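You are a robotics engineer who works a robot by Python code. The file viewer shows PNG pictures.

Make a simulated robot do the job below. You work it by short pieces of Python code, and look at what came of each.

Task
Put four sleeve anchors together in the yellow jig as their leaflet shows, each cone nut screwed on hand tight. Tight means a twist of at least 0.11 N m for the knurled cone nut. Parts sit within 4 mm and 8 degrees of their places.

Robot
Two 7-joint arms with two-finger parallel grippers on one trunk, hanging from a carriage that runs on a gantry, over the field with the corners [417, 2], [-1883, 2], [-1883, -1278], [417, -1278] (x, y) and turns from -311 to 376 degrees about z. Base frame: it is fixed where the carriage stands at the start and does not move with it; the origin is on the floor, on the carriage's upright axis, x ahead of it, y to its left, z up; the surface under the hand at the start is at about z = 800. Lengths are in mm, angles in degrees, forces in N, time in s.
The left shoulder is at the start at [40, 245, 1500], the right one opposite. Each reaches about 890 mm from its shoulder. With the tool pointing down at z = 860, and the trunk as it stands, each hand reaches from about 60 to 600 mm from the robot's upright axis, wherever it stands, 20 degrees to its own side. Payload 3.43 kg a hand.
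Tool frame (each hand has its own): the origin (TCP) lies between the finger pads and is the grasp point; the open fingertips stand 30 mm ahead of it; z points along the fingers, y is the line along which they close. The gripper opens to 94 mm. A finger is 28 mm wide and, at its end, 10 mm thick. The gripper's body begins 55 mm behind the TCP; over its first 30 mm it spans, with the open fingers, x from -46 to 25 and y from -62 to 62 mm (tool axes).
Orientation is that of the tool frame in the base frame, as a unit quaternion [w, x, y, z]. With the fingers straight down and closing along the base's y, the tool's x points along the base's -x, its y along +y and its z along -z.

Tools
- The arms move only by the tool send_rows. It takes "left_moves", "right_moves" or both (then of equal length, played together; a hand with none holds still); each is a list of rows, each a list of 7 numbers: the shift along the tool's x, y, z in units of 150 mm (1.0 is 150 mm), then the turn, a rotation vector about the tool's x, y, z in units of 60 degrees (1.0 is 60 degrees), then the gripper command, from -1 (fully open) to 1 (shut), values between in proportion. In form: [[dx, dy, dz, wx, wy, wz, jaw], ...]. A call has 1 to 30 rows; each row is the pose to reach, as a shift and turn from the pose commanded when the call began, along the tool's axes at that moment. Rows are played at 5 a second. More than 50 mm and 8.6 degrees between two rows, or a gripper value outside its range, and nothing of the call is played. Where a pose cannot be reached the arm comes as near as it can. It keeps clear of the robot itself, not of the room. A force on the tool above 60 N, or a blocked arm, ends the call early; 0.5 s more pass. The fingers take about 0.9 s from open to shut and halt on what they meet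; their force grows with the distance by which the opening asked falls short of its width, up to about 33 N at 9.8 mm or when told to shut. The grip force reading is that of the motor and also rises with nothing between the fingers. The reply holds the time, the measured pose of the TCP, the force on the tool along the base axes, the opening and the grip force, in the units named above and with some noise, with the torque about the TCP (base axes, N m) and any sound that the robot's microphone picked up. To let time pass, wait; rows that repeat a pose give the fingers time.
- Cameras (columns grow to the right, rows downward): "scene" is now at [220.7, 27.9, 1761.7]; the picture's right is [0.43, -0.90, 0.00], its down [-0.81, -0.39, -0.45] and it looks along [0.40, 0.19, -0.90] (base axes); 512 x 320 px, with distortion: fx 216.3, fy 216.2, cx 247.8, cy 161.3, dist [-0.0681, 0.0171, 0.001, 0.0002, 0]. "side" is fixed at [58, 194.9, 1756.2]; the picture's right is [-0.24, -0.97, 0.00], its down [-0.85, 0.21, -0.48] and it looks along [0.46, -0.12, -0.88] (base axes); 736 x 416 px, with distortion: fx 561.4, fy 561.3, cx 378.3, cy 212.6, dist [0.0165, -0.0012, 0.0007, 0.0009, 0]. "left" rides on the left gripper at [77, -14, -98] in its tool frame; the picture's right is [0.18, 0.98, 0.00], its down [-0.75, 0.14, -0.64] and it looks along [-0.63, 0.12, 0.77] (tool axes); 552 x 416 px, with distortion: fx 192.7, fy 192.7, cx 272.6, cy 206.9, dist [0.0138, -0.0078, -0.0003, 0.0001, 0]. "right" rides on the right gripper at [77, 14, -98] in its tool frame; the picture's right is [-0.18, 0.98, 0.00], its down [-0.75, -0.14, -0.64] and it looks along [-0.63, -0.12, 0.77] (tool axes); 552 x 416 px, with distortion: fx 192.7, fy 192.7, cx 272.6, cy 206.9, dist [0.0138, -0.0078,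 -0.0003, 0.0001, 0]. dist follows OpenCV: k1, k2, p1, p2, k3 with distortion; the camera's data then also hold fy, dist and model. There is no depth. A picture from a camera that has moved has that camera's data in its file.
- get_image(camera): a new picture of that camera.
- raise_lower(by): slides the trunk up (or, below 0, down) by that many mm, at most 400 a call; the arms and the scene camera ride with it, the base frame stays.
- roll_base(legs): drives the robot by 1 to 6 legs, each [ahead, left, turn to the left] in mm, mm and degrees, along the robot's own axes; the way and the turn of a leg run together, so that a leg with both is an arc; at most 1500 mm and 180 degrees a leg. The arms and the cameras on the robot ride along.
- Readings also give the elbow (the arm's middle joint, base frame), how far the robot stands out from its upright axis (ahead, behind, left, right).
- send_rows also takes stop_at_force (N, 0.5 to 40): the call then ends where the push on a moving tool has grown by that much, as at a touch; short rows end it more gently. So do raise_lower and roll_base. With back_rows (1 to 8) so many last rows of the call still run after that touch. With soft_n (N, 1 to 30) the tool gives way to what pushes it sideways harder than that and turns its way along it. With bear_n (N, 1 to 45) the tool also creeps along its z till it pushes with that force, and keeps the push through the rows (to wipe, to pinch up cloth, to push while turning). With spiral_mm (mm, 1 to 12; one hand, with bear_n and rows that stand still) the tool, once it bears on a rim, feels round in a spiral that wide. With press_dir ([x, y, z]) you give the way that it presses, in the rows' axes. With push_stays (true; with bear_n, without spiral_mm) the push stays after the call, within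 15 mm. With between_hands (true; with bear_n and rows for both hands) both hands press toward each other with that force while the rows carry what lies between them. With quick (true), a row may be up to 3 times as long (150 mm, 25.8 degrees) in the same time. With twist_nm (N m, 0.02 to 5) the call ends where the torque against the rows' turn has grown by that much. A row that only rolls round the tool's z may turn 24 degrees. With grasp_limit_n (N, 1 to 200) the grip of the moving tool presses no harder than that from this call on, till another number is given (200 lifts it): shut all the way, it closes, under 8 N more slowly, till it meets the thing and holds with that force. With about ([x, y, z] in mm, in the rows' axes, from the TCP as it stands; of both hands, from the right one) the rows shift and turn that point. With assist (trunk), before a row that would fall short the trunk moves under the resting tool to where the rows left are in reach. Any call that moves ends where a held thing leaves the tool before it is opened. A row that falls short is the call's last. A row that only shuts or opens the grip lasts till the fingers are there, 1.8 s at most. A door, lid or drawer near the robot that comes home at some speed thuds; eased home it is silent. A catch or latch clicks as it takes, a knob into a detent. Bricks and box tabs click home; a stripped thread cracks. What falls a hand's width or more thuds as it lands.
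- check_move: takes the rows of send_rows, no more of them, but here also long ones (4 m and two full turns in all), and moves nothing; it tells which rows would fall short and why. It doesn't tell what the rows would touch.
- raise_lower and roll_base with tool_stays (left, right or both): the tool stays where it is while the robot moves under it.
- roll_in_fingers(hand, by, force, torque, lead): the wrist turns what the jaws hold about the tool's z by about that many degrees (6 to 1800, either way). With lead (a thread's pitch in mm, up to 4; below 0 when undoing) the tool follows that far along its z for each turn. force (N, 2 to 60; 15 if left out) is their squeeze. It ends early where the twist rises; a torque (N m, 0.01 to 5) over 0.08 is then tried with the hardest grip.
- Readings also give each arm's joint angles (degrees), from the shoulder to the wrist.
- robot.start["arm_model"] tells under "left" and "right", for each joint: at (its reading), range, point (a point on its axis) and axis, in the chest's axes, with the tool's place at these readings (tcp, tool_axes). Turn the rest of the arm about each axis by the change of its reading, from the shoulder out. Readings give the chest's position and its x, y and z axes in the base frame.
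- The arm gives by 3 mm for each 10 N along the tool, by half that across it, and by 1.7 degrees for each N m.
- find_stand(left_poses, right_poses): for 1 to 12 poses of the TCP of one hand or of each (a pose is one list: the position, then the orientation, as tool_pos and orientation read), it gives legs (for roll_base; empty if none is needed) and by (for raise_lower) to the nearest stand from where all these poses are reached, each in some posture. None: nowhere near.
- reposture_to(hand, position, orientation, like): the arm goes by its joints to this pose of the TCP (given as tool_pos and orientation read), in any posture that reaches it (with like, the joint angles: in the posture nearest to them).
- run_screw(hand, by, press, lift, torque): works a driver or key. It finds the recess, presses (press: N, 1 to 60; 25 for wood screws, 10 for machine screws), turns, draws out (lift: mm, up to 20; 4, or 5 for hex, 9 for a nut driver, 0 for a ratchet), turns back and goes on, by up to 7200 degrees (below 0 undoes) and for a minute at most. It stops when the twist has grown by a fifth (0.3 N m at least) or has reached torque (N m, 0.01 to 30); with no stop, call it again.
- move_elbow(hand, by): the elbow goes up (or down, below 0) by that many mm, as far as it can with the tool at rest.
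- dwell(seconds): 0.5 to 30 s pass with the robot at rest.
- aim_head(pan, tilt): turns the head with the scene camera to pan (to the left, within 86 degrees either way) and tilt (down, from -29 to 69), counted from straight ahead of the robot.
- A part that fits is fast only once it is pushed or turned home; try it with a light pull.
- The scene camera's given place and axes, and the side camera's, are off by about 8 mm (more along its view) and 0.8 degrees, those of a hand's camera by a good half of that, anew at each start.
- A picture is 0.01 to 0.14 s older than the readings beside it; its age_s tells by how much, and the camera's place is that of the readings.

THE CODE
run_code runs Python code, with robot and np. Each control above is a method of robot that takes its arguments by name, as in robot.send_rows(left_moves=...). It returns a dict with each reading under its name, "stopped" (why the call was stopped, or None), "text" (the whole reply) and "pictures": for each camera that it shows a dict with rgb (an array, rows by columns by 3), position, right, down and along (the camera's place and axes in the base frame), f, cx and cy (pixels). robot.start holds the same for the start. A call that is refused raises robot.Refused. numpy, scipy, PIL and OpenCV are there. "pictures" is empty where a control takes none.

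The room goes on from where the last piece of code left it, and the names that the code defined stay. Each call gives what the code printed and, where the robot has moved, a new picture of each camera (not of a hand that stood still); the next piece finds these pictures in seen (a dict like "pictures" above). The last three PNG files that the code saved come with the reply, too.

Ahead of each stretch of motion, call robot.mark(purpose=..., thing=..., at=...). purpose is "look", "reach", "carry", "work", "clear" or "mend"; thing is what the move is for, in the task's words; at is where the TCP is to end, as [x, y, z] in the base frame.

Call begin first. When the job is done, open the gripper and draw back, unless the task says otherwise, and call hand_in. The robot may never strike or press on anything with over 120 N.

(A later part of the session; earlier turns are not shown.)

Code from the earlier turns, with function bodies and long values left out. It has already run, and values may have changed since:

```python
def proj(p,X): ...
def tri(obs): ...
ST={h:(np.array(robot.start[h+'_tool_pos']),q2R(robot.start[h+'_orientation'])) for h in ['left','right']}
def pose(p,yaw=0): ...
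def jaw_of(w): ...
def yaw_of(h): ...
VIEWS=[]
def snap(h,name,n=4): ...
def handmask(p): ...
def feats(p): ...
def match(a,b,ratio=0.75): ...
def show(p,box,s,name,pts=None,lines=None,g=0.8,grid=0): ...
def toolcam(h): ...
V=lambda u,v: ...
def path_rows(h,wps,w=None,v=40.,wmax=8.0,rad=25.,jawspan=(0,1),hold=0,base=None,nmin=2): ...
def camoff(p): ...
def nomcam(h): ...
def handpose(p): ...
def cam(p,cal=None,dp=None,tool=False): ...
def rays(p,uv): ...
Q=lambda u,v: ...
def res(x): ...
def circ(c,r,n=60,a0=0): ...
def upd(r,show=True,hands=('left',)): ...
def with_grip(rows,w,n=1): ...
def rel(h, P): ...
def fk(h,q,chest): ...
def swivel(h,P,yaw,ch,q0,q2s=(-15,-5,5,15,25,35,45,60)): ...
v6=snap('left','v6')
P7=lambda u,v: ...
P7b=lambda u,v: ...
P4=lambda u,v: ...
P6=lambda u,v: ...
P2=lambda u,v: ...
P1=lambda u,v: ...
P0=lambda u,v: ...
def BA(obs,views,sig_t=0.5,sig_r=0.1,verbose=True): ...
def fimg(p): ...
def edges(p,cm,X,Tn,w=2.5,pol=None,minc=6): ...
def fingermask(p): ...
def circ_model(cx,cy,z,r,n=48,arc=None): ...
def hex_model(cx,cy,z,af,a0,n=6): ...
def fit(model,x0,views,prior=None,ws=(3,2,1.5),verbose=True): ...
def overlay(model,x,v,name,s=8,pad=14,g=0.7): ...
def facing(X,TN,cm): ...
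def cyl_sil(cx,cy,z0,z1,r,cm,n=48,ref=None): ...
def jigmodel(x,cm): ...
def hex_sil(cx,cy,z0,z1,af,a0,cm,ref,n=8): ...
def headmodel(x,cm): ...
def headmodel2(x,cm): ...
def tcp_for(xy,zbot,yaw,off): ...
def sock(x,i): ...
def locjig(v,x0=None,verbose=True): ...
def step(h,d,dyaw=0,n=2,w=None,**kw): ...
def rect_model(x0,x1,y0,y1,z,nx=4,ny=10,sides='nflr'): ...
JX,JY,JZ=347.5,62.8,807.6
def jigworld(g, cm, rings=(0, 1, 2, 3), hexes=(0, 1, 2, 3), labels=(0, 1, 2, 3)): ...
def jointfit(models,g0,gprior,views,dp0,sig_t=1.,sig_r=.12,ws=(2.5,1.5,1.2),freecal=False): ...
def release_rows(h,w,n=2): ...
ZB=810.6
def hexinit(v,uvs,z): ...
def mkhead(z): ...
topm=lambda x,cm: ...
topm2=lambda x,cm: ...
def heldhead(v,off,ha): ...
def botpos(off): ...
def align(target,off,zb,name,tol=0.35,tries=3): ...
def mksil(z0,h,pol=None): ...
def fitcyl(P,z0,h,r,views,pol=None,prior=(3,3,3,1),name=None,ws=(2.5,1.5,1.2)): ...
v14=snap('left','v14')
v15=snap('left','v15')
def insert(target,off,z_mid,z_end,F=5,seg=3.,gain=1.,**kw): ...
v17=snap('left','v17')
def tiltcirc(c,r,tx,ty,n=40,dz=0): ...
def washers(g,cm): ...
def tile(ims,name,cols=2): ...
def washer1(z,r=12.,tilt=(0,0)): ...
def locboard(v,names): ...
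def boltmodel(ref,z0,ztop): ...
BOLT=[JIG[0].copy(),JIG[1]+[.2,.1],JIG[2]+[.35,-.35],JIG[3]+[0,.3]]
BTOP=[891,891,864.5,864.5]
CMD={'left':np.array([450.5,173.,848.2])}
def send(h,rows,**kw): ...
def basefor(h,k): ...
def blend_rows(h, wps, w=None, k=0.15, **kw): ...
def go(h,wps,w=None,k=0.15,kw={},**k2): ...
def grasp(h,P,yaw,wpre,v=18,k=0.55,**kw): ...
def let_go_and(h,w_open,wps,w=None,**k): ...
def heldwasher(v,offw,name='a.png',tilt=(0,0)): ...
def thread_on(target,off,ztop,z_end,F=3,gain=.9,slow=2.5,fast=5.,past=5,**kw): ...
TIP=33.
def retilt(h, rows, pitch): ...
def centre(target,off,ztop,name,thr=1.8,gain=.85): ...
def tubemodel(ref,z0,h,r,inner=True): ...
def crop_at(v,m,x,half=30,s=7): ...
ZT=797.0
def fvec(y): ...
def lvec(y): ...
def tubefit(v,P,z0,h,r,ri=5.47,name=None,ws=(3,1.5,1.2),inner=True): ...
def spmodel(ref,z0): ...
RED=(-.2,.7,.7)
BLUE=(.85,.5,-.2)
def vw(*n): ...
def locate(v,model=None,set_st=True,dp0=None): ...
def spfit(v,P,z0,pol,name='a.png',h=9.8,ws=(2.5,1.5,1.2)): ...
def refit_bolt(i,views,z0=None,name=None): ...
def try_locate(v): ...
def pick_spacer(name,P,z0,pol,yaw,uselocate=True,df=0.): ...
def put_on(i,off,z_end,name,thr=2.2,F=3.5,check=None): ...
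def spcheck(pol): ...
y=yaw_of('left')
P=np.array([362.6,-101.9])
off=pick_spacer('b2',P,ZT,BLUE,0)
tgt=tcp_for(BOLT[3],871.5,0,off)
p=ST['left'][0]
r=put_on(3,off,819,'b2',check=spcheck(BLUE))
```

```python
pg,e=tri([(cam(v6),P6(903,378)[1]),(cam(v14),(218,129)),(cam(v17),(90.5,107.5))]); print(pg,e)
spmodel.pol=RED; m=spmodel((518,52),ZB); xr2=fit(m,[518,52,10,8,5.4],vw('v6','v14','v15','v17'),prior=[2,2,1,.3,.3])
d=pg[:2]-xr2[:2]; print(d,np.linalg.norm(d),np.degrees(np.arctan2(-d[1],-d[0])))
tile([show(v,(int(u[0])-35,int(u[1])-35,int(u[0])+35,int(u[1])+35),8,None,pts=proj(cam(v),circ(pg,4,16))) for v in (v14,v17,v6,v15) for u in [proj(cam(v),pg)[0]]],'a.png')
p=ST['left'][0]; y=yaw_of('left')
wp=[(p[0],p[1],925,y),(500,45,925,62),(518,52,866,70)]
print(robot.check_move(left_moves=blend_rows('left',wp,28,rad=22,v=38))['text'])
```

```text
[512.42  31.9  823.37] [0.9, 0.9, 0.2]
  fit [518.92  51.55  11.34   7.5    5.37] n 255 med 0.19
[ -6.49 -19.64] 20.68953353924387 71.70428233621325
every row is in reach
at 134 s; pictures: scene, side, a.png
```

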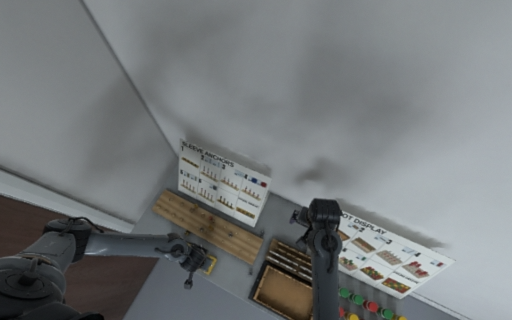

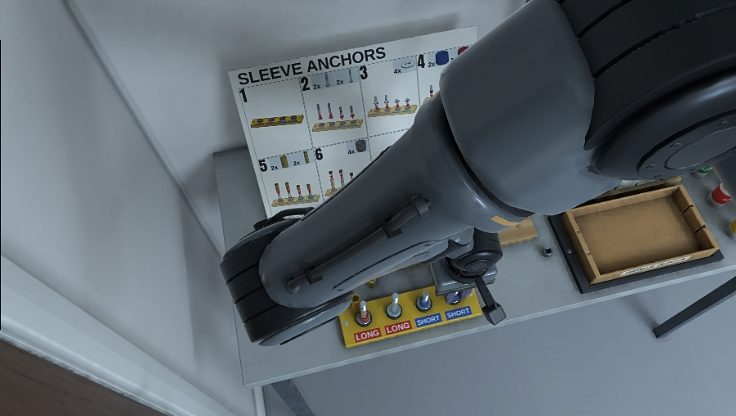

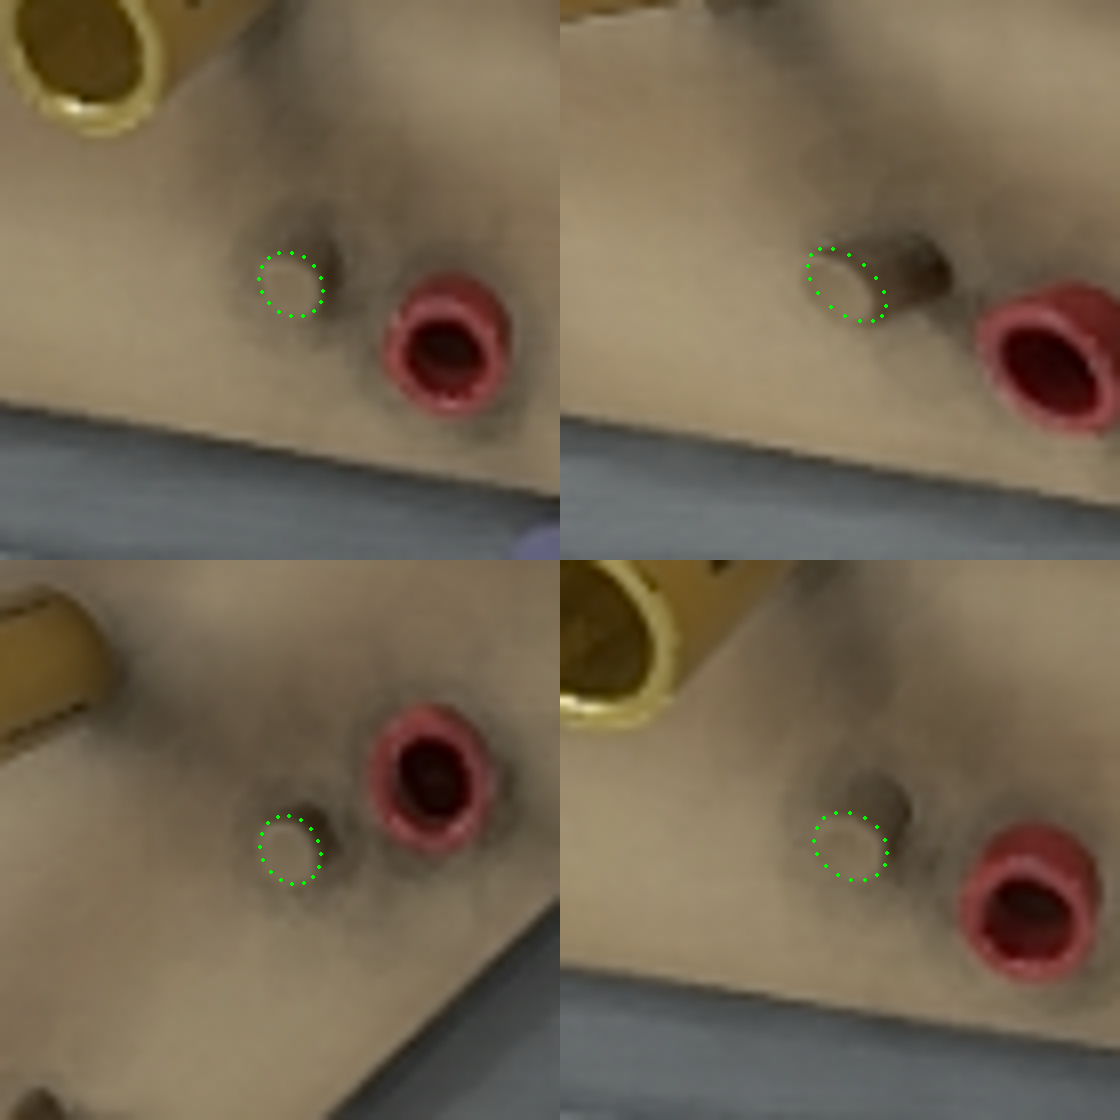

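```python
robot.mark(purpose='reach',thing='red spacer',at=[518,52,846])
r=let_go_and('left',26,[(p[0],p[1],925,y),(512,50,922,64),(518.6,52,866,70)],28,rad=22,v=38)
print(r['left_joint angles'])
off=pick_spacer('r2',xr2,ZB,RED,70,uselocate=False,df=1.); off[1]=.15
```

```text
t=137.7 left p=[517.83  51.22 865.96] (read-p [1.17 0.98 1.64]) yaw=70.0 tilt=[-0.04  0.38] F=[-0.7, 0.2, -0.2] T=[-0.01, 0.01, 0.03] open=27.4 gf=0.0 elb=[286.8, 187.5, 1267.0] stop=None
[9.5, 34.1, -42.0, 73.1, -48.2, -45.2, 152.3]
  fit [517.89  52.31] n 67 med 0.19
  e [-0.83 -0.73  0.01]
t=139.5 left p=[519.23  53.83 846.26] (read-p [ 0.07 -0.13  0.94]) yaw=70.0 tilt=[ 0.26 -0.04] F=[-0.4, -1.0, -0.1] T=[-0.01, -0.01, 0.0] open=14.4 gf=32.8 elb=[296.7, 179.9, 1266.2] stop=None
  fit [518.79  53.17] n 37 med 0.18
  in hand [ 0.93  0.15 35.66]
at 140 s; pictures: scene, left, side, a.png, b.png
```

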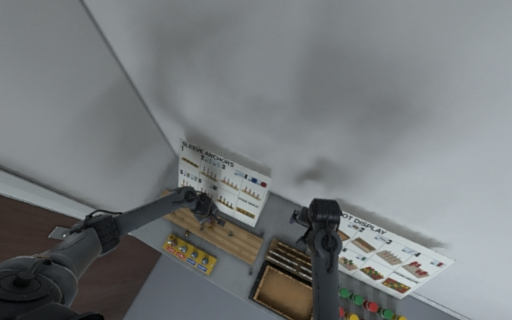

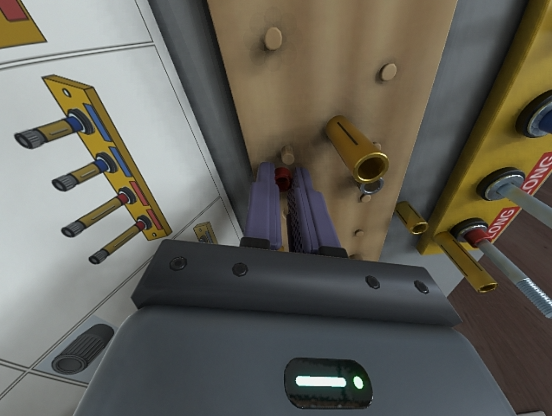

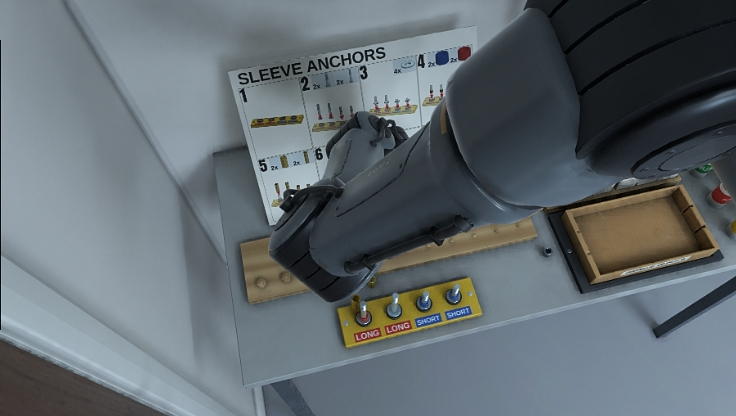

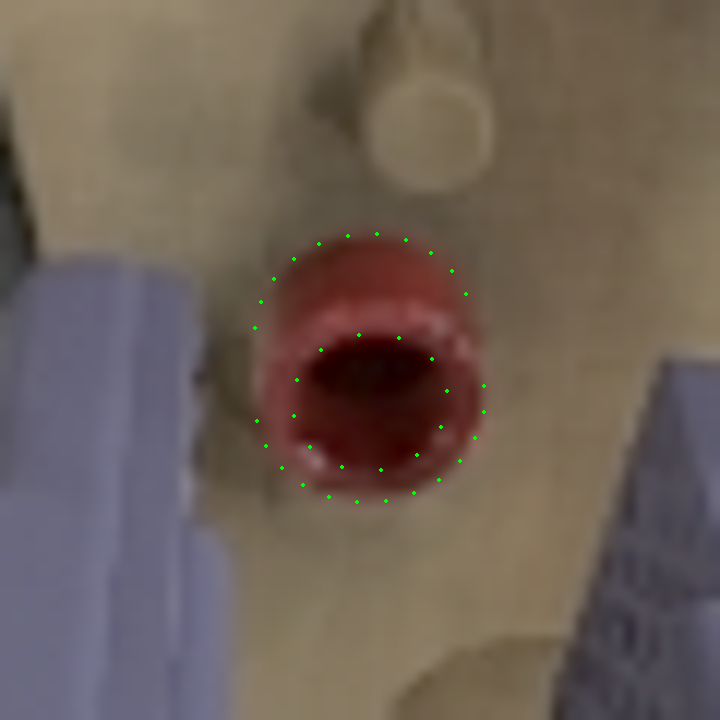

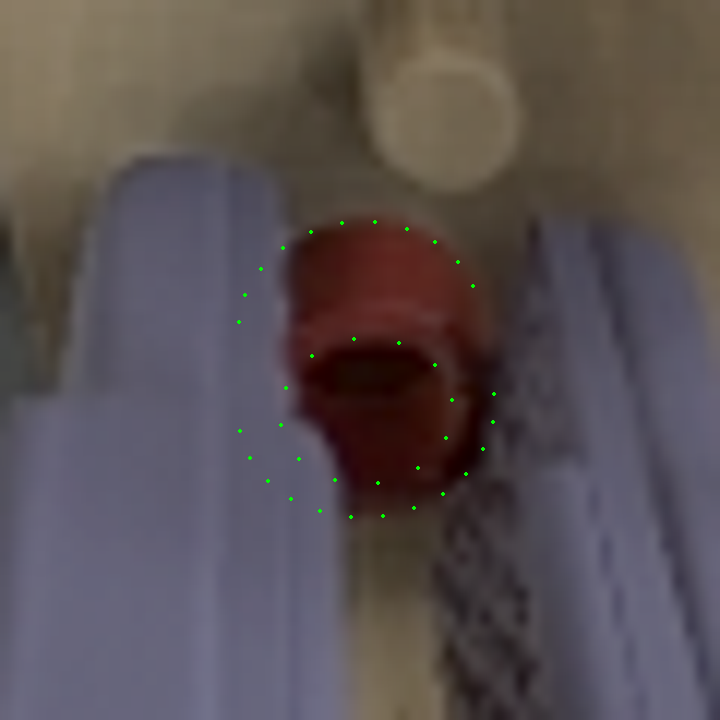

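```python
show(VIEWS[-1],(0,60,190,280),6,'a.png',g=.7)
robot.mark(purpose='carry',thing='red spacer',at=[348,90,853])
tgt=tcp_for(BOLT[1],898,0,off); p=ST['left'][0]
r=go('left',[(p[0],p[1]+2,915,68),(440,75,946,30),(tgt[0]+4,tgt[1],946,0),tgt],rad=24,v=36)
r=put_on(1,off,819,'r2',check=spcheck(RED))
```

```text
t=142.6 left p=[348.87  90.8  934.43] (read-p [-0.77  1.    2.27]) yaw=0.3 tilt=[0.15 0.15] F=[0.4, 0.7, -0.2] T=[-0.01, -0.03, 0.0] open=14.4 gf=32.5 elb=[220.2, 303.3, 1373.6] stop=None
  loc r2a dp [-0.79  1.09  0.24] (279, 0.08) tcp [348.08  91.89 934.68]
  e [-0.5   1.9   1.06]
  fit [347.01  92.24] n 28 med 0.12
  slip [-0.03  0.14]
  err [ 0.65 -1.92] gap 8.0
  corr [ 0.58 -1.73] 19
t=146.5 left p=[350.54  88.71 854.04] (read-p [-0.24  0.49  1.36]) yaw=0.3 tilt=[ 0.11 -0.01] F=[-0.3, 0.6, 0.5] T=[0.01, 0.0, -0.04] open=14.4 gf=32.7 elb=[224.5, 269.4, 1324.3] stop=None
  loc r2in dp [-0.67  1.11 -0.8 ] (252, 0.08) tcp [349.87  89.81 853.24]
  end [348.94  89.98 817.59] [-1.25  0.2 ]
at 147 s; pictures: scene, left, side, a.png, b.png, c.png
```

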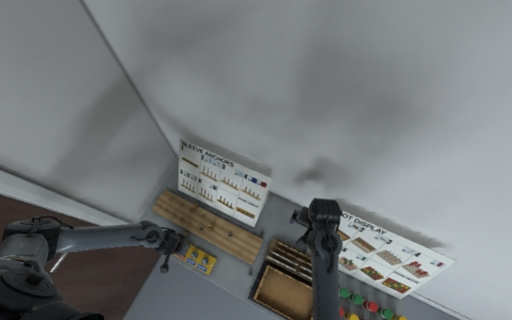

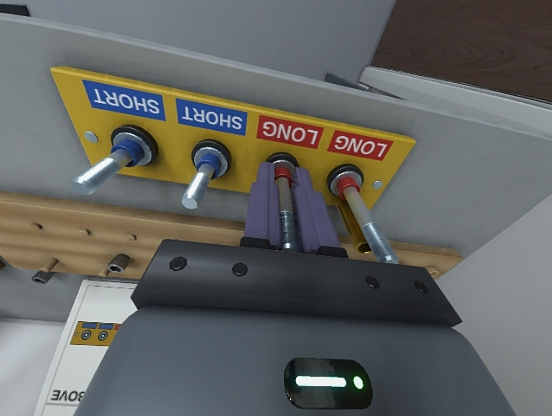

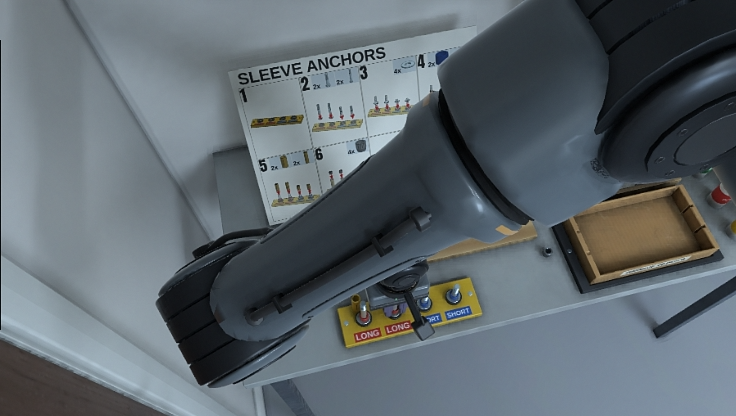

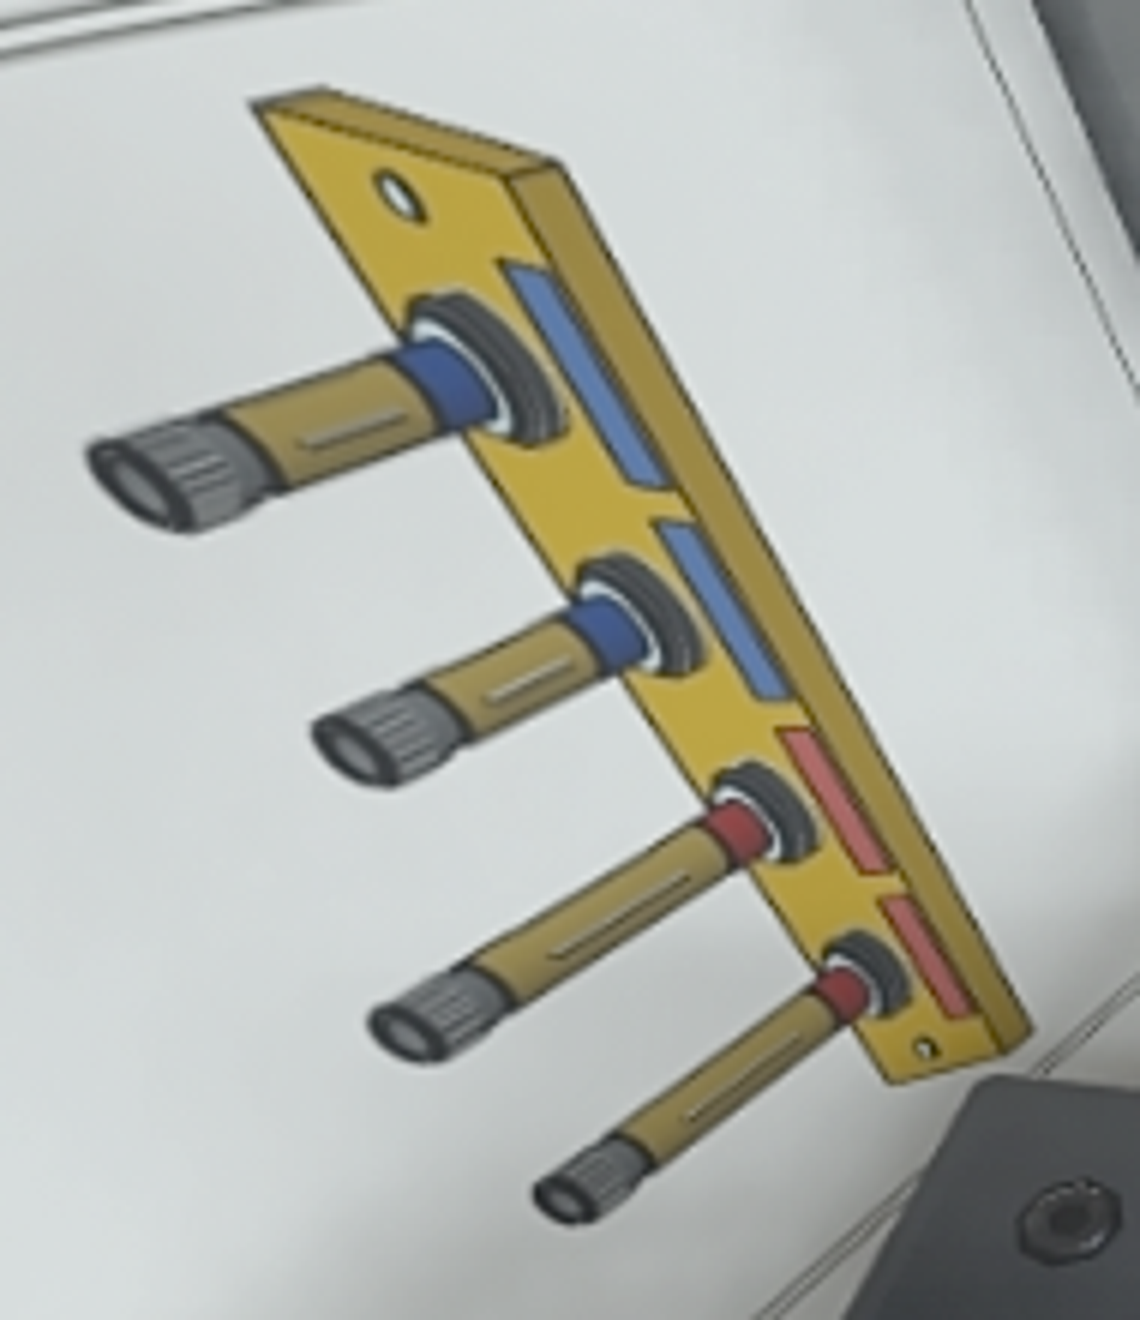

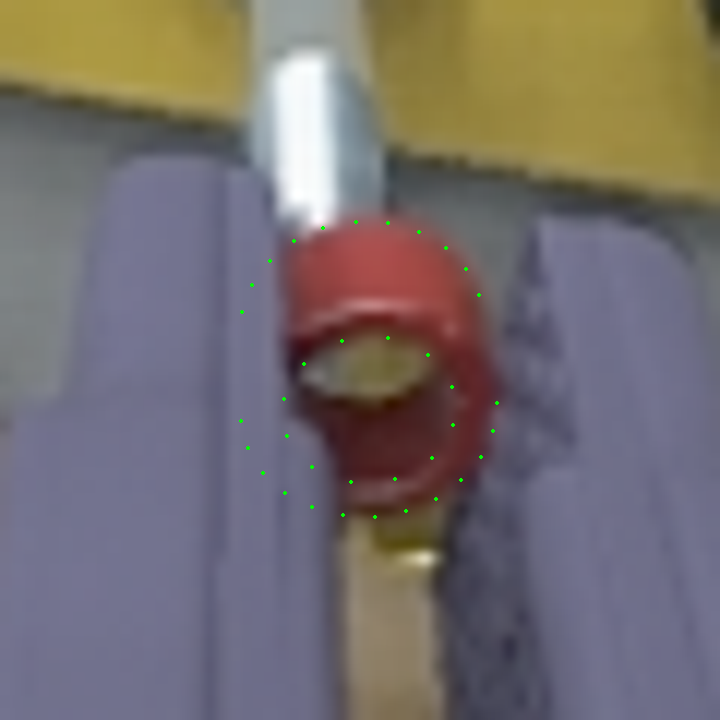

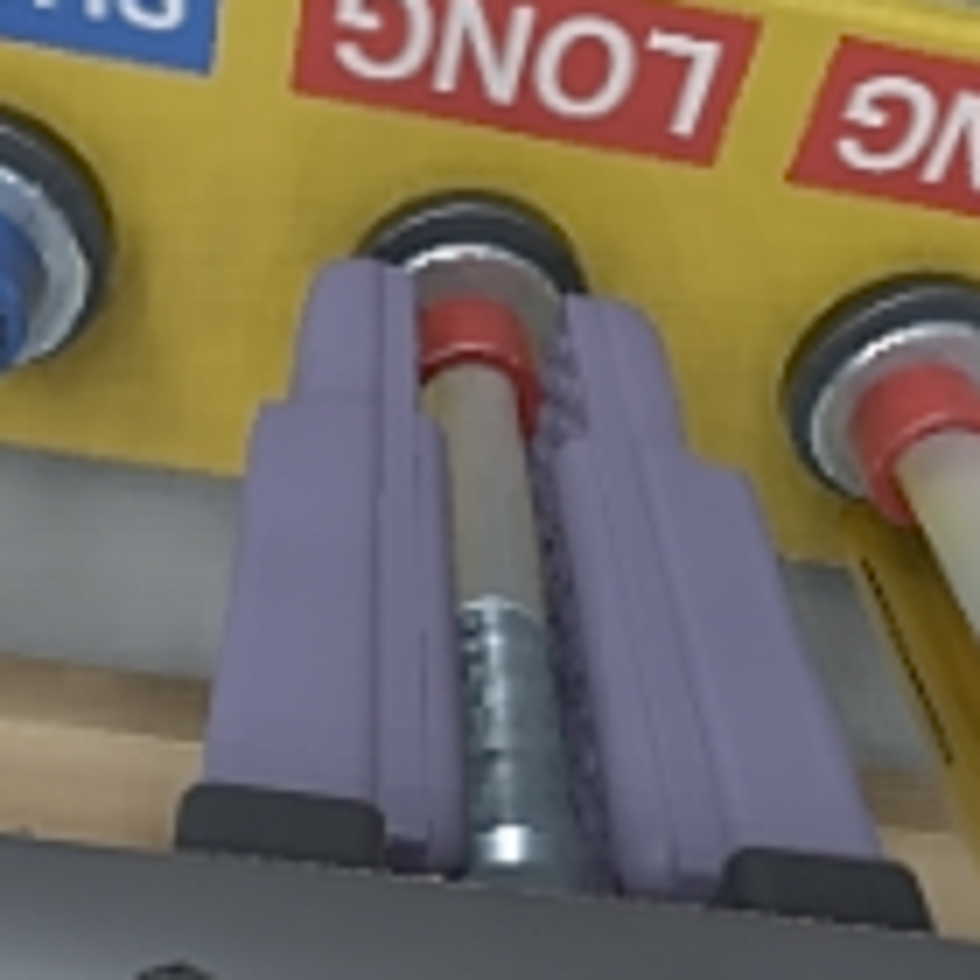

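```python
def slmodel(ref,z0,h,r=7.45,top=True):
    def m(x,cm):
        d=np.array(ref)-cm['position'][:2]; D=np.linalg.norm(d); a=np.arctan2(d[1],d[0]); out=[]
        XS=[];TS=[]
        for sg in (1,-1):
            b=a+sg*(np.pi/2+np.arcsin(min(r/D,1))); N=np.array([np.cos(b),np.sin(b),0])
            for t in np.linspace(.05,.92,int(h/2.5)): XS.append(np.array([x[0],x[1],z0+h*t])+N*r); TS.append([N,[0,0,1]])
        out.append((np.array(XS),np.array(TS,float),YEL))
        out.append((*circ_model(x[0],x[1],z0,r,14,arc=(np.degrees(a)+110,np.degrees(a)+250)),YEL))
        if top:
            out.append((*circ_model(x[0],x[1],z0+h,r,14,arc=(np.degrees(a)-80,np.degrees(a)+80)),None))
            out.append((*circ_model(x[0],x[1],z0+h,5.5,20),(.6,.6,.5)))
        return out
    return m
YEL=None
def slfit(v,P,z0,h,name='a.png',top=True,ws=(3,1.5,1.2),half=40):
    m=slmodel(tuple(P[:2]),z0,h,top=top); x=fit(m,list(P[:2]),[v],prior=[3,3],ws=ws)
    if name: crop_at(v,m,x,half,9).save(name)
    return x
p=ST['left'][0]; y=yaw_of('left'); P=np.array([368.,153.]); g=P+2.5*fvec(21.7)
robot.mark(purpose='reach',thing='long sleeve',at=[370,154,874])
r=let_go_and('left',26,[(p[0],p[1],950,y),(g[0]+1,g[1]-2,948,21.7),(g[0],g[1],908,21.7)],27,rad=20,v=36)
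v35=snap('left','v35'); locate(v35); print(ST['left'][0]-CMD['left'])
m=slmodel(tuple(P),JZ,56); crop_at(v35,m,P,40,10).save('a.png')
for v in vw('b2in','b1h'): print(slfit(v,P,JZ,56,'b.png',half=50))
```

```text
t=149.1 left p=[371.84 153.76 908.95] (read-p [0.76 0.84 1.15]) yaw=21.5 tilt=[-0.02  0.29] F=[0.3, -0.3, -1.0] T=[-0.01, 0.02, -0.01] open=26.2 gf=0.1 elb=[221.2, 306.8, 1375.8] stop=None
  loc v35 dp [ 0.05  1.98 -0.15] (205, 0.07) tcp [371.9  155.74 908.8 ]
[1.67 1.94 0.73]
  fit [368.48 154.61] n 82 med 0.18
[368.48 154.61]
  fit [368.09 153.22] n 87 med 0.32
[368.09 153.22]
at 149 s; pictures: scene, left, side, a.png, b.png
```

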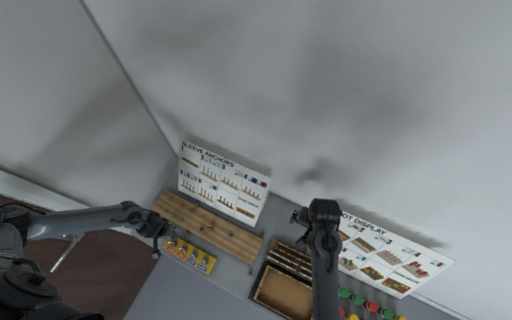

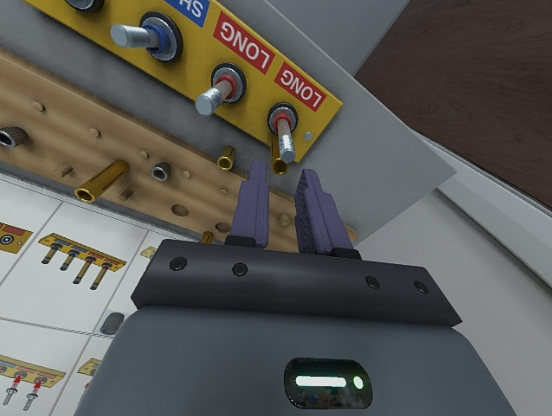

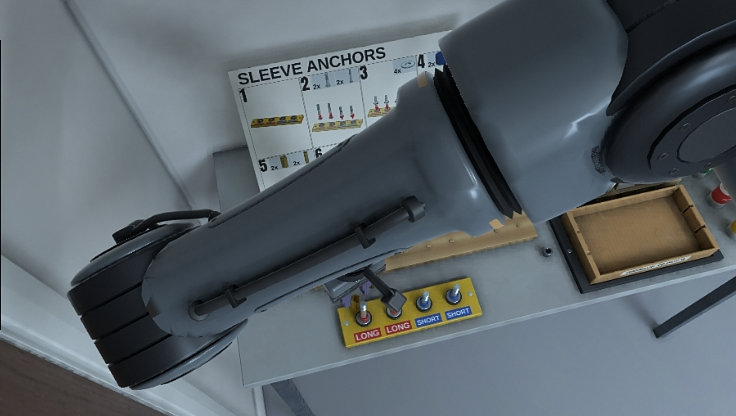

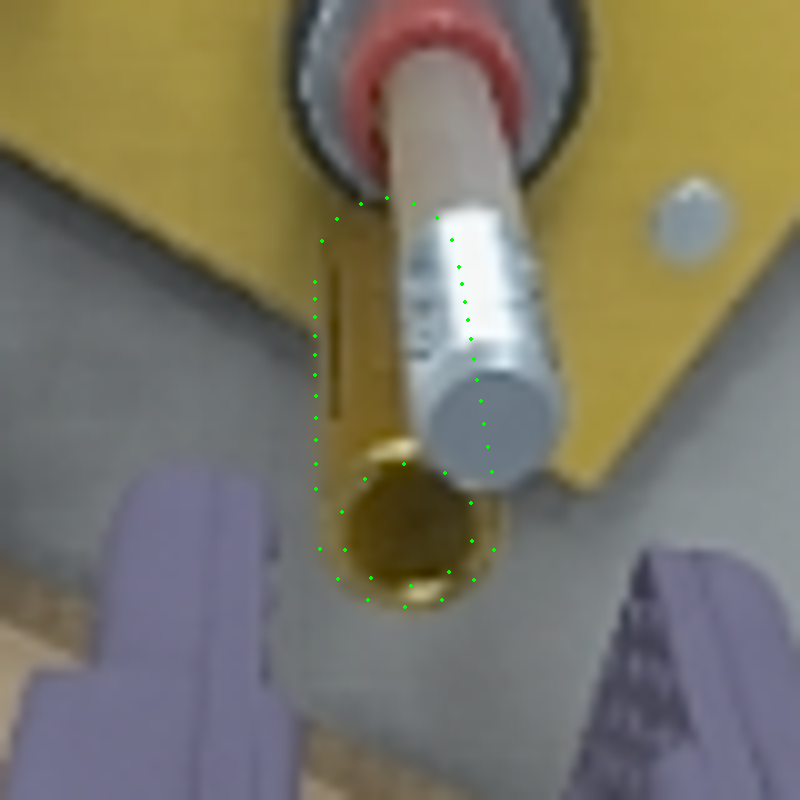

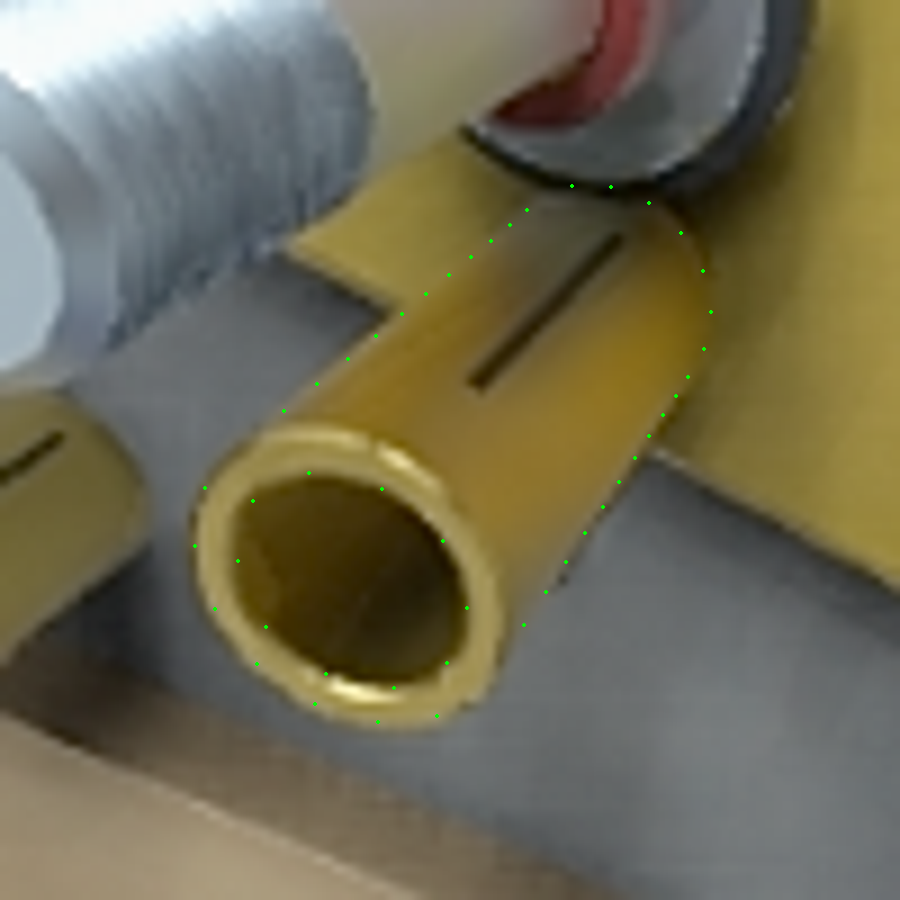

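```python
P=np.array([368.1,153.4]); g=P+2*fvec(21.7)-.2*lvec(21.7)
r=grasp('left',(g[0],g[1],874),21.7,24,v=18)
v36=snap('left','v36'); locate(v36); assert 11.5<r['left_opening']<16
off=rel('left',(*P,JZ)); print('in hand',off); off[1]=.2
BOLT[0]=refit_bolt(0,vw('b1h','b2in','r2a','v35'))
robot.mark(purpose='carry',thing='long sleeve',at=[349,146,893])
tgt=tcp_for(BOLT[0],898,21.7,off); p=ST['left'][0]
r=go('left',[(p[0]+3,p[1]+1,978,21.7),(tgt[0]+2,tgt[1]+1,976,21.7),tgt],rad=12,v=32)
v37=snap('left','v37'); locate(v37); b=botpos(off); print(b,BOLT[0]-b[:2],ST['left'][0]-CMD['left'])
m=slmodel(tuple(b[:2]),b[2],56,top=False); crop_at(v37,m,b,36,12).save('a.png')
print(r['stands out'])
```

```text
t=150.7 left p=[370.8  152.79 871.19] (read-p [-0.1   0.11  1.31]) yaw=22.0 tilt=[-0.12 -0.33] F=[0.4, -0.4, -1.0] T=[0.01, 0.0, -0.01] open=13.1 gf=32.4 elb=[218.3, 291.3, 1353.7] stop=None
  loc v36 dp [-0.84  1.69  0.64] (192, 0.07) tcp [369.96 154.48 871.83]
in hand [ 2.4   0.   64.22]
  bolt 0 [ 0.27 -0.5 ] [891.42   4.9 ]
t=152.5 left p=[349.4  142.33 962.49] (read-p [ 0.7  -0.53  0.91]) yaw=21.6 tilt=[0.02 0.11] F=[0.4, -1.0, -0.3] T=[-0.02, 0.01, 0.02] open=13.0 gf=33.2 elb=[214.3, 326.9, 1419.2] stop=None
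  loc v37 dp [-0.97  1.23  1.83] (272, 0.08) tcp [348.43 143.56 964.32]
[345.99 142.82 900.11] [1.78 1.9 ] [-1.58 -1.71  1.89]
[489.0, 94.0, 637.0, 307.0]
at 153 s; pictures: scene, left, side, a.png
```

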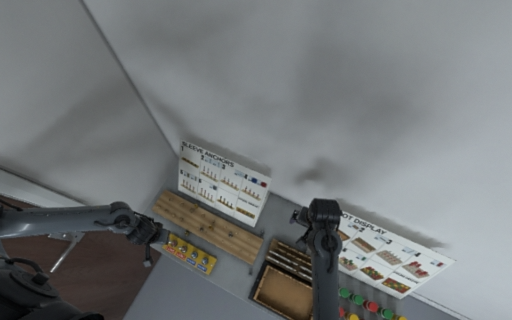

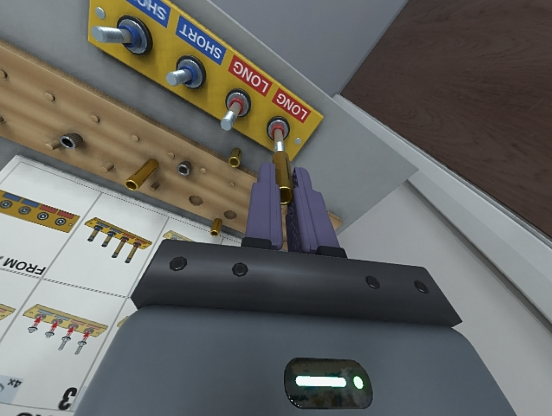

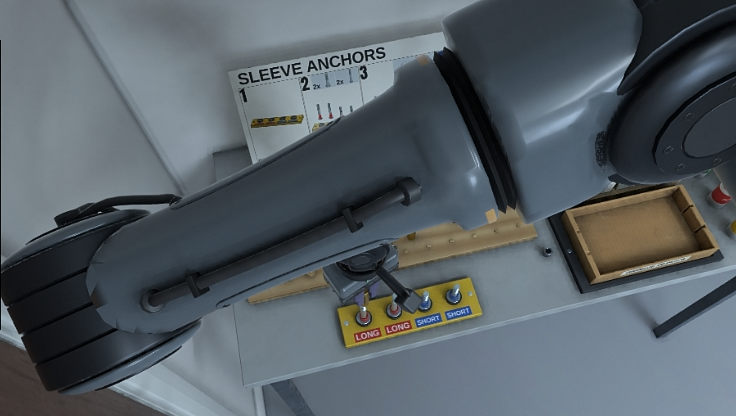

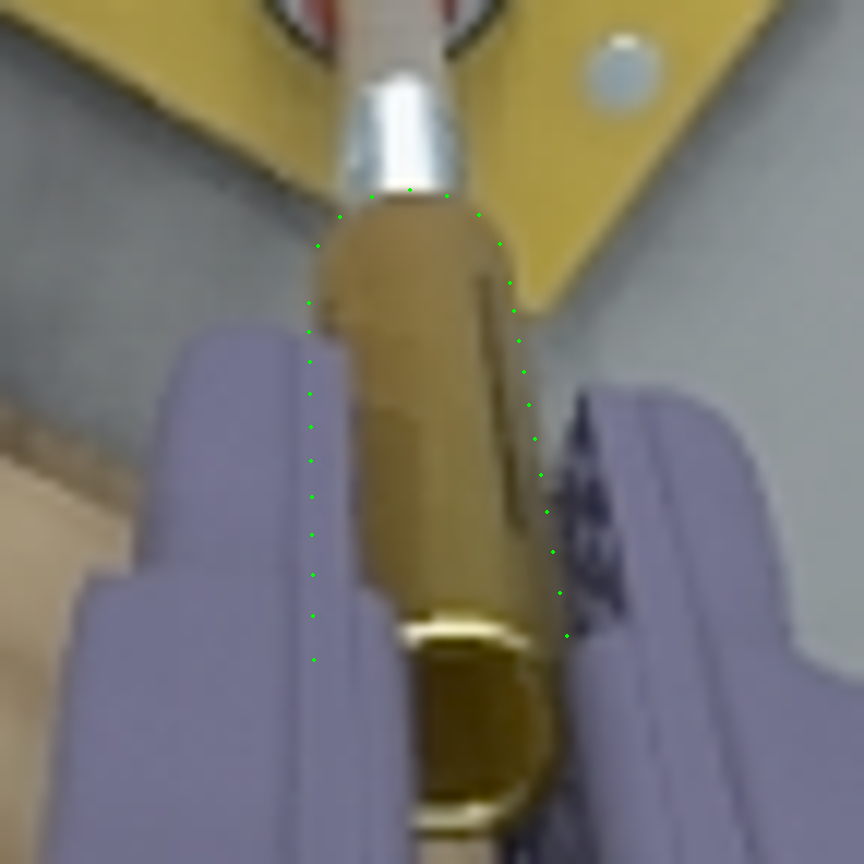

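```python
def finish_on(i,off,z_end,name,thr=2.2,F=4.5):
    centre(BOLT[i],off,BTOP[i],name+'c',thr=thr)
    r=thread_on(BOLT[i],off,BTOP[i],z_end,gain=.85,F=F)
    v=snap('left',name+'in'); locate(v); print('  end',botpos(off),BOLT[i]-botpos(off)[:2]); show(v,(215,115,355,255),7,'c.png',g=.7)
    return r
r=finish_on(0,off,828,'sl1')
```

```text
err [1.78 1.9 ] gap 9.1
t=153.3 left p=[351.99 145.31 958.43] (read-p [ 0.21 -1.11  0.67]) yaw=21.6 tilt=[0.13 0.06] F=[0.1, -1.1, 0.0] T=[0.01, 0.01, 0.0] open=13.0 gf=33.1 elb=[212.6, 327.0, 1413.7] stop=None
  loc sl1c0 dp [-0.63 -0.39  0.96] (266, 0.08) tcp [351.36 144.92 959.39]
  err [-1.21  0.43] gap 4.2
  corr [-1.03  0.37] 16
t=157.3 left p=[350.49 144.95 892.07] (read-p [ 1.71  0.25 -0.67]) yaw=21.6 tilt=[0.1 0. ] F=[-0.4, -0.2, 0.6] T=[-0.01, 0.02, 0.0] open=13.0 gf=33.5 elb=[215.6, 302.6, 1367.6] stop=stopped in row 16 (left hand): the force on the tool changed by as much as was asked; the commanded pose now lies on the row's line, as far along as the tool got
  loc sl1in dp [-0.19  1.41 -0.39] (233, 0.07) tcp [350.3  146.35 891.68]
  end [347.99 145.71 827.46] [-0.21 -0.99]
at 157 s; pictures: scene, left, side, c.png
```

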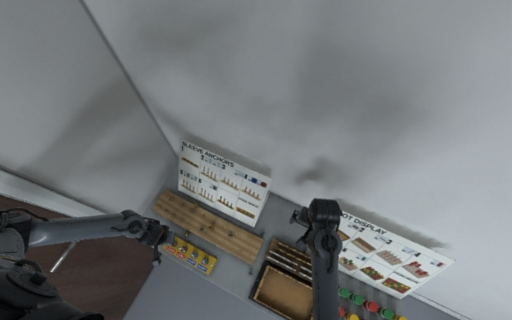

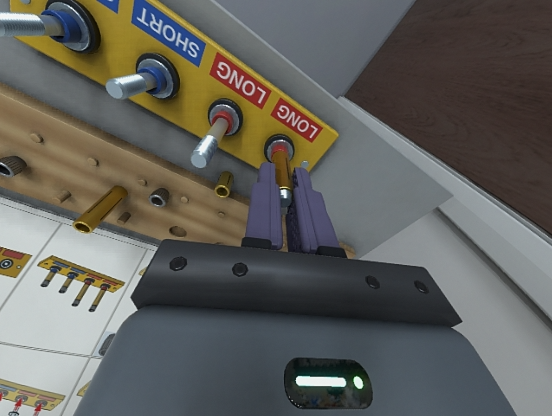

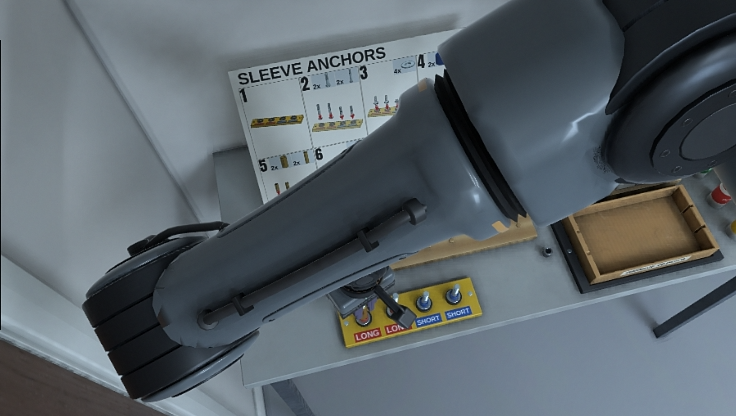

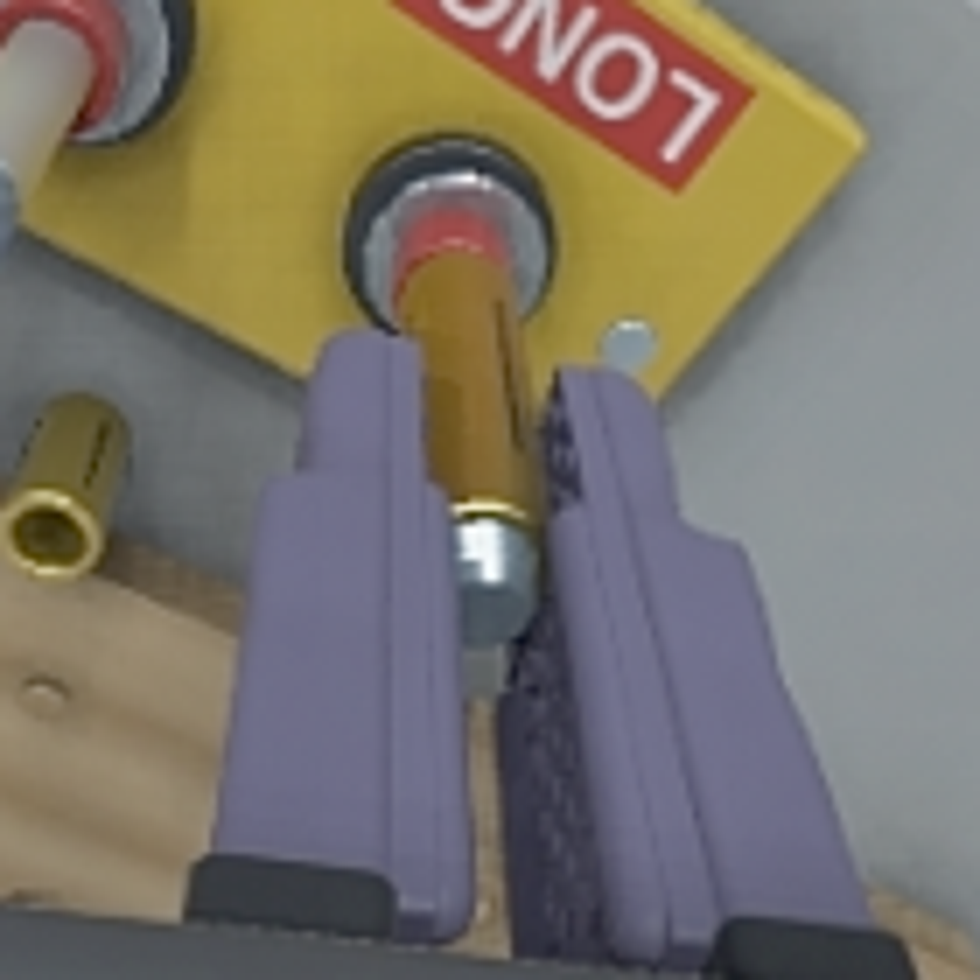

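```python
def pick_sleeve(name,P,z0,h,yaw,depth,uselocate=False,df=0.):
    v=snap('left',name+'h')
    if uselocate: try_locate(v)
    x=slfit(v,P,z0,h,'a.png',ws=(5,2.5,1.2)); print('  e',ST['left'][0]-CMD['left'])
    assert np.linalg.norm(x-ST['left'][0][:2])<7
    g=x+df*fvec(yaw)-.2*lvec(yaw)
    r=grasp('left',(g[0],g[1],z0+h-depth+TIP),yaw,25,v=17)
    v2_=snap('left',name+'g')
    if uselocate: try_locate(v2_)
    assert 11.5<r['left_opening']<16
    b=ST['left'][0]+ST['left'][1].apply([df,.2,ST['left'][0][2]-z0])
    xr=slfit(v2_,b,z0,h,'b.png',ws=(4,2,1.2),half=32); off=rel('left',(*xr,z0)); print('  in hand',off)
    return off
p=ST['left'][0]; y=yaw_of('left'); P=np.array([409.1,115.])
robot.mark(purpose='reach',thing='short sleeve',at=[408,115,846])
r=let_go_and('left',26,[(p[0],p[1],945,y),(404,118,935,3),(P[0]-1,P[1],872,0)],28,rad=20,v=36)
off=pick_sleeve('ss2',P,ZT,30.3,0,14.5,uselocate=True,df=-1.)
```

```text
t=160.2 left p=[408.12 113.68 872.3 ] (read-p [0.28 0.62 0.4 ]) yaw=-0.2 tilt=[-0.09  0.13] F=[0.4, 0.1, -0.6] T=[0.0, 0.02, 0.0] open=28.1 gf=0.0 elb=[242.0, 269.1, 1332.0] stop=None
  loc ss2h dp [ 0.21  1.29 -0.9 ] (215, 0.08) tcp [408.33 114.97 871.41]
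  fit [409.34 115.19] n 73 med 0.17
  e [ 0.28 -0.05 -0.64]
t=161.8 left p=[408.49 114.51 844.96] (read-p [ 0.31 -0.01  1.84]) yaw=0.4 tilt=[-0.01 -0.35] F=[-0.8, 0.3, 0.1] T=[0.01, 0.01, -0.01] open=12.9 gf=33.2 elb=[248.3, 255.7, 1316.8] stop=None
  loc ss2g dp [ 0.34  1.21 -0.22] (188, 0.15) tcp [408.83 115.73 844.74]
  fit [409.78 114.2 ] n 26 med 0.33
  in hand [-0.65 -1.48 47.75]
at 162 s; pictures: scene, left, side, a.png, b.png
```

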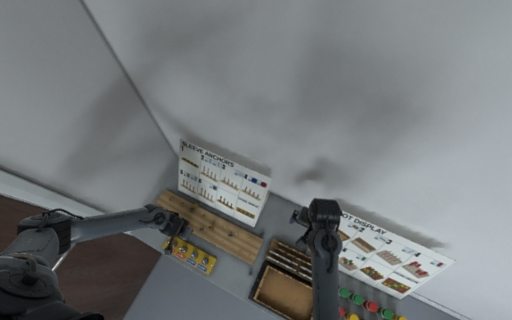

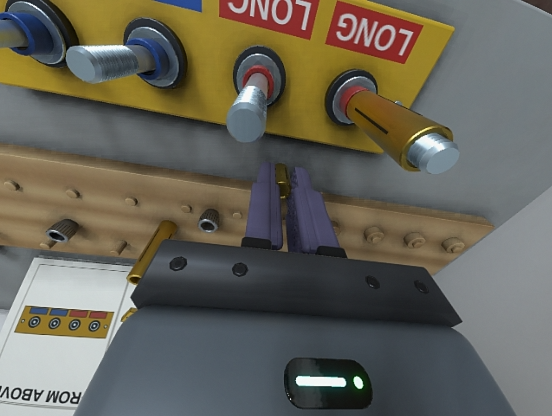

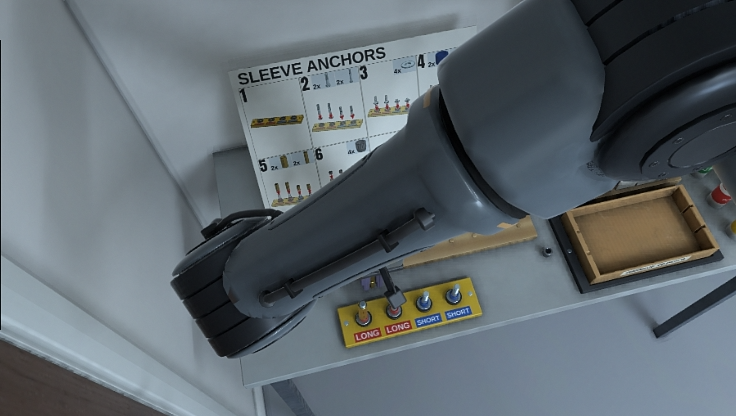

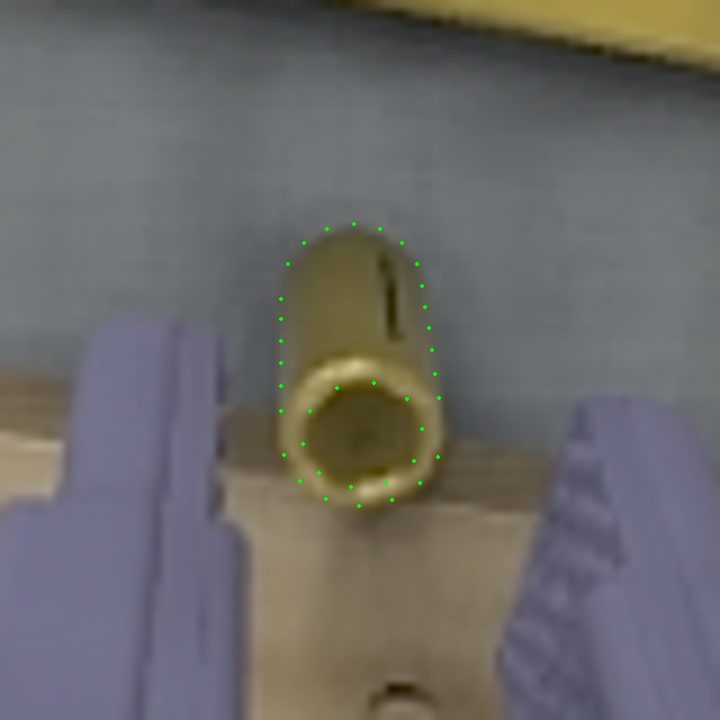

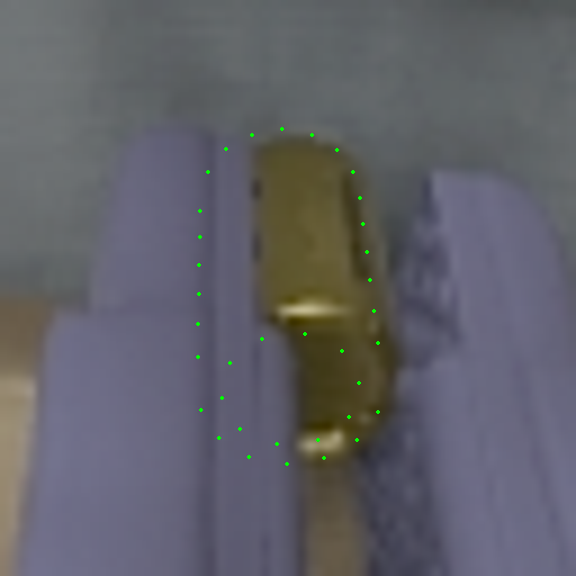

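```python
off=rel('left',(409.34,115.19,ZT)); off[1]=.2; print(off)
def slcheck(h):
    def f(v,b):
        m=slmodel(tuple(b[:2]),b[2],h,top=True); crop_at(v,m,b,32,12).save('b.png')
    return f
BOLT[2]=refit_bolt(2,vw('v35','v37','sl1in','ss2h')); BOLT[3]=refit_bolt(3,vw('v37','sl1c0','r2in','r2a'),z0=845); BOLT[1]=refit_bolt(1,vw('v35','sl1in','ss2h','v37'))
robot.mark(purpose='carry',thing='short sleeve',at=[347,35,875])
tgt=tcp_for(BOLT[2],871.5,0,off); p=ST['left'][0]
r=go('left',[(p[0],p[1]-2,905,0),(392,55,932,0),(tgt[0]+3,tgt[1]+1,932,0),tgt],rad=22,v=34)
v=snap('left','ss2a'); locate(v); slcheck(30.3)(v,botpos(off))
r=finish_on(2,off,828,'ss2')
```

```text
[-0.22  0.2  47.75]
  bolt 2 [0.19 0.34] [865.17   4.89]
  bolt 3 [0.18 0.65] [865.19   4.78]
  bolt 1 [ 0.72 -0.13] [890.64   5.07]
t=164.0 left p=[347.99  33.31 919.17] (read-p [-0.29  1.19  0.73]) yaw=-0.1 tilt=[0.45 0.19] F=[0.1, 0.8, -0.7] T=[0.03, -0.01, 0.02] open=12.9 gf=32.7 elb=[226.3, 274.0, 1333.7] stop=None
  loc ss2a dp [-0.62 -0.14 -0.25] (278, 0.08) tcp [347.37  33.17 918.92]
  err [0.26 1.96] gap 6.7
  corr [0.22 1.66] 11
t=165.0 left p=[349.27  35.24 914.3 ] (read-p [-0.17 -0.64  0.8 ]) yaw=-0.2 tilt=[0.46 0.16] F=[1.2, 0.6, 0.9] T=[0.0, 0.02, -0.01] open=12.9 gf=33.1 elb=[222.6, 272.2, 1331.1] stop=stopped in row 3 (left hand): the force on the tool changed by as much as was asked; the commanded pose now lies on the row's line, as far along as the tool got
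  loc ss2in dp [-0.94 -0.7   0.24] (276, 0.07) tcp [348.33  34.54 914.54]
  end [348.4   35.06 866.8 ] [-0.71  0.6 ]
at 165 s; pictures: scene, left, side, b.png, c.png
```

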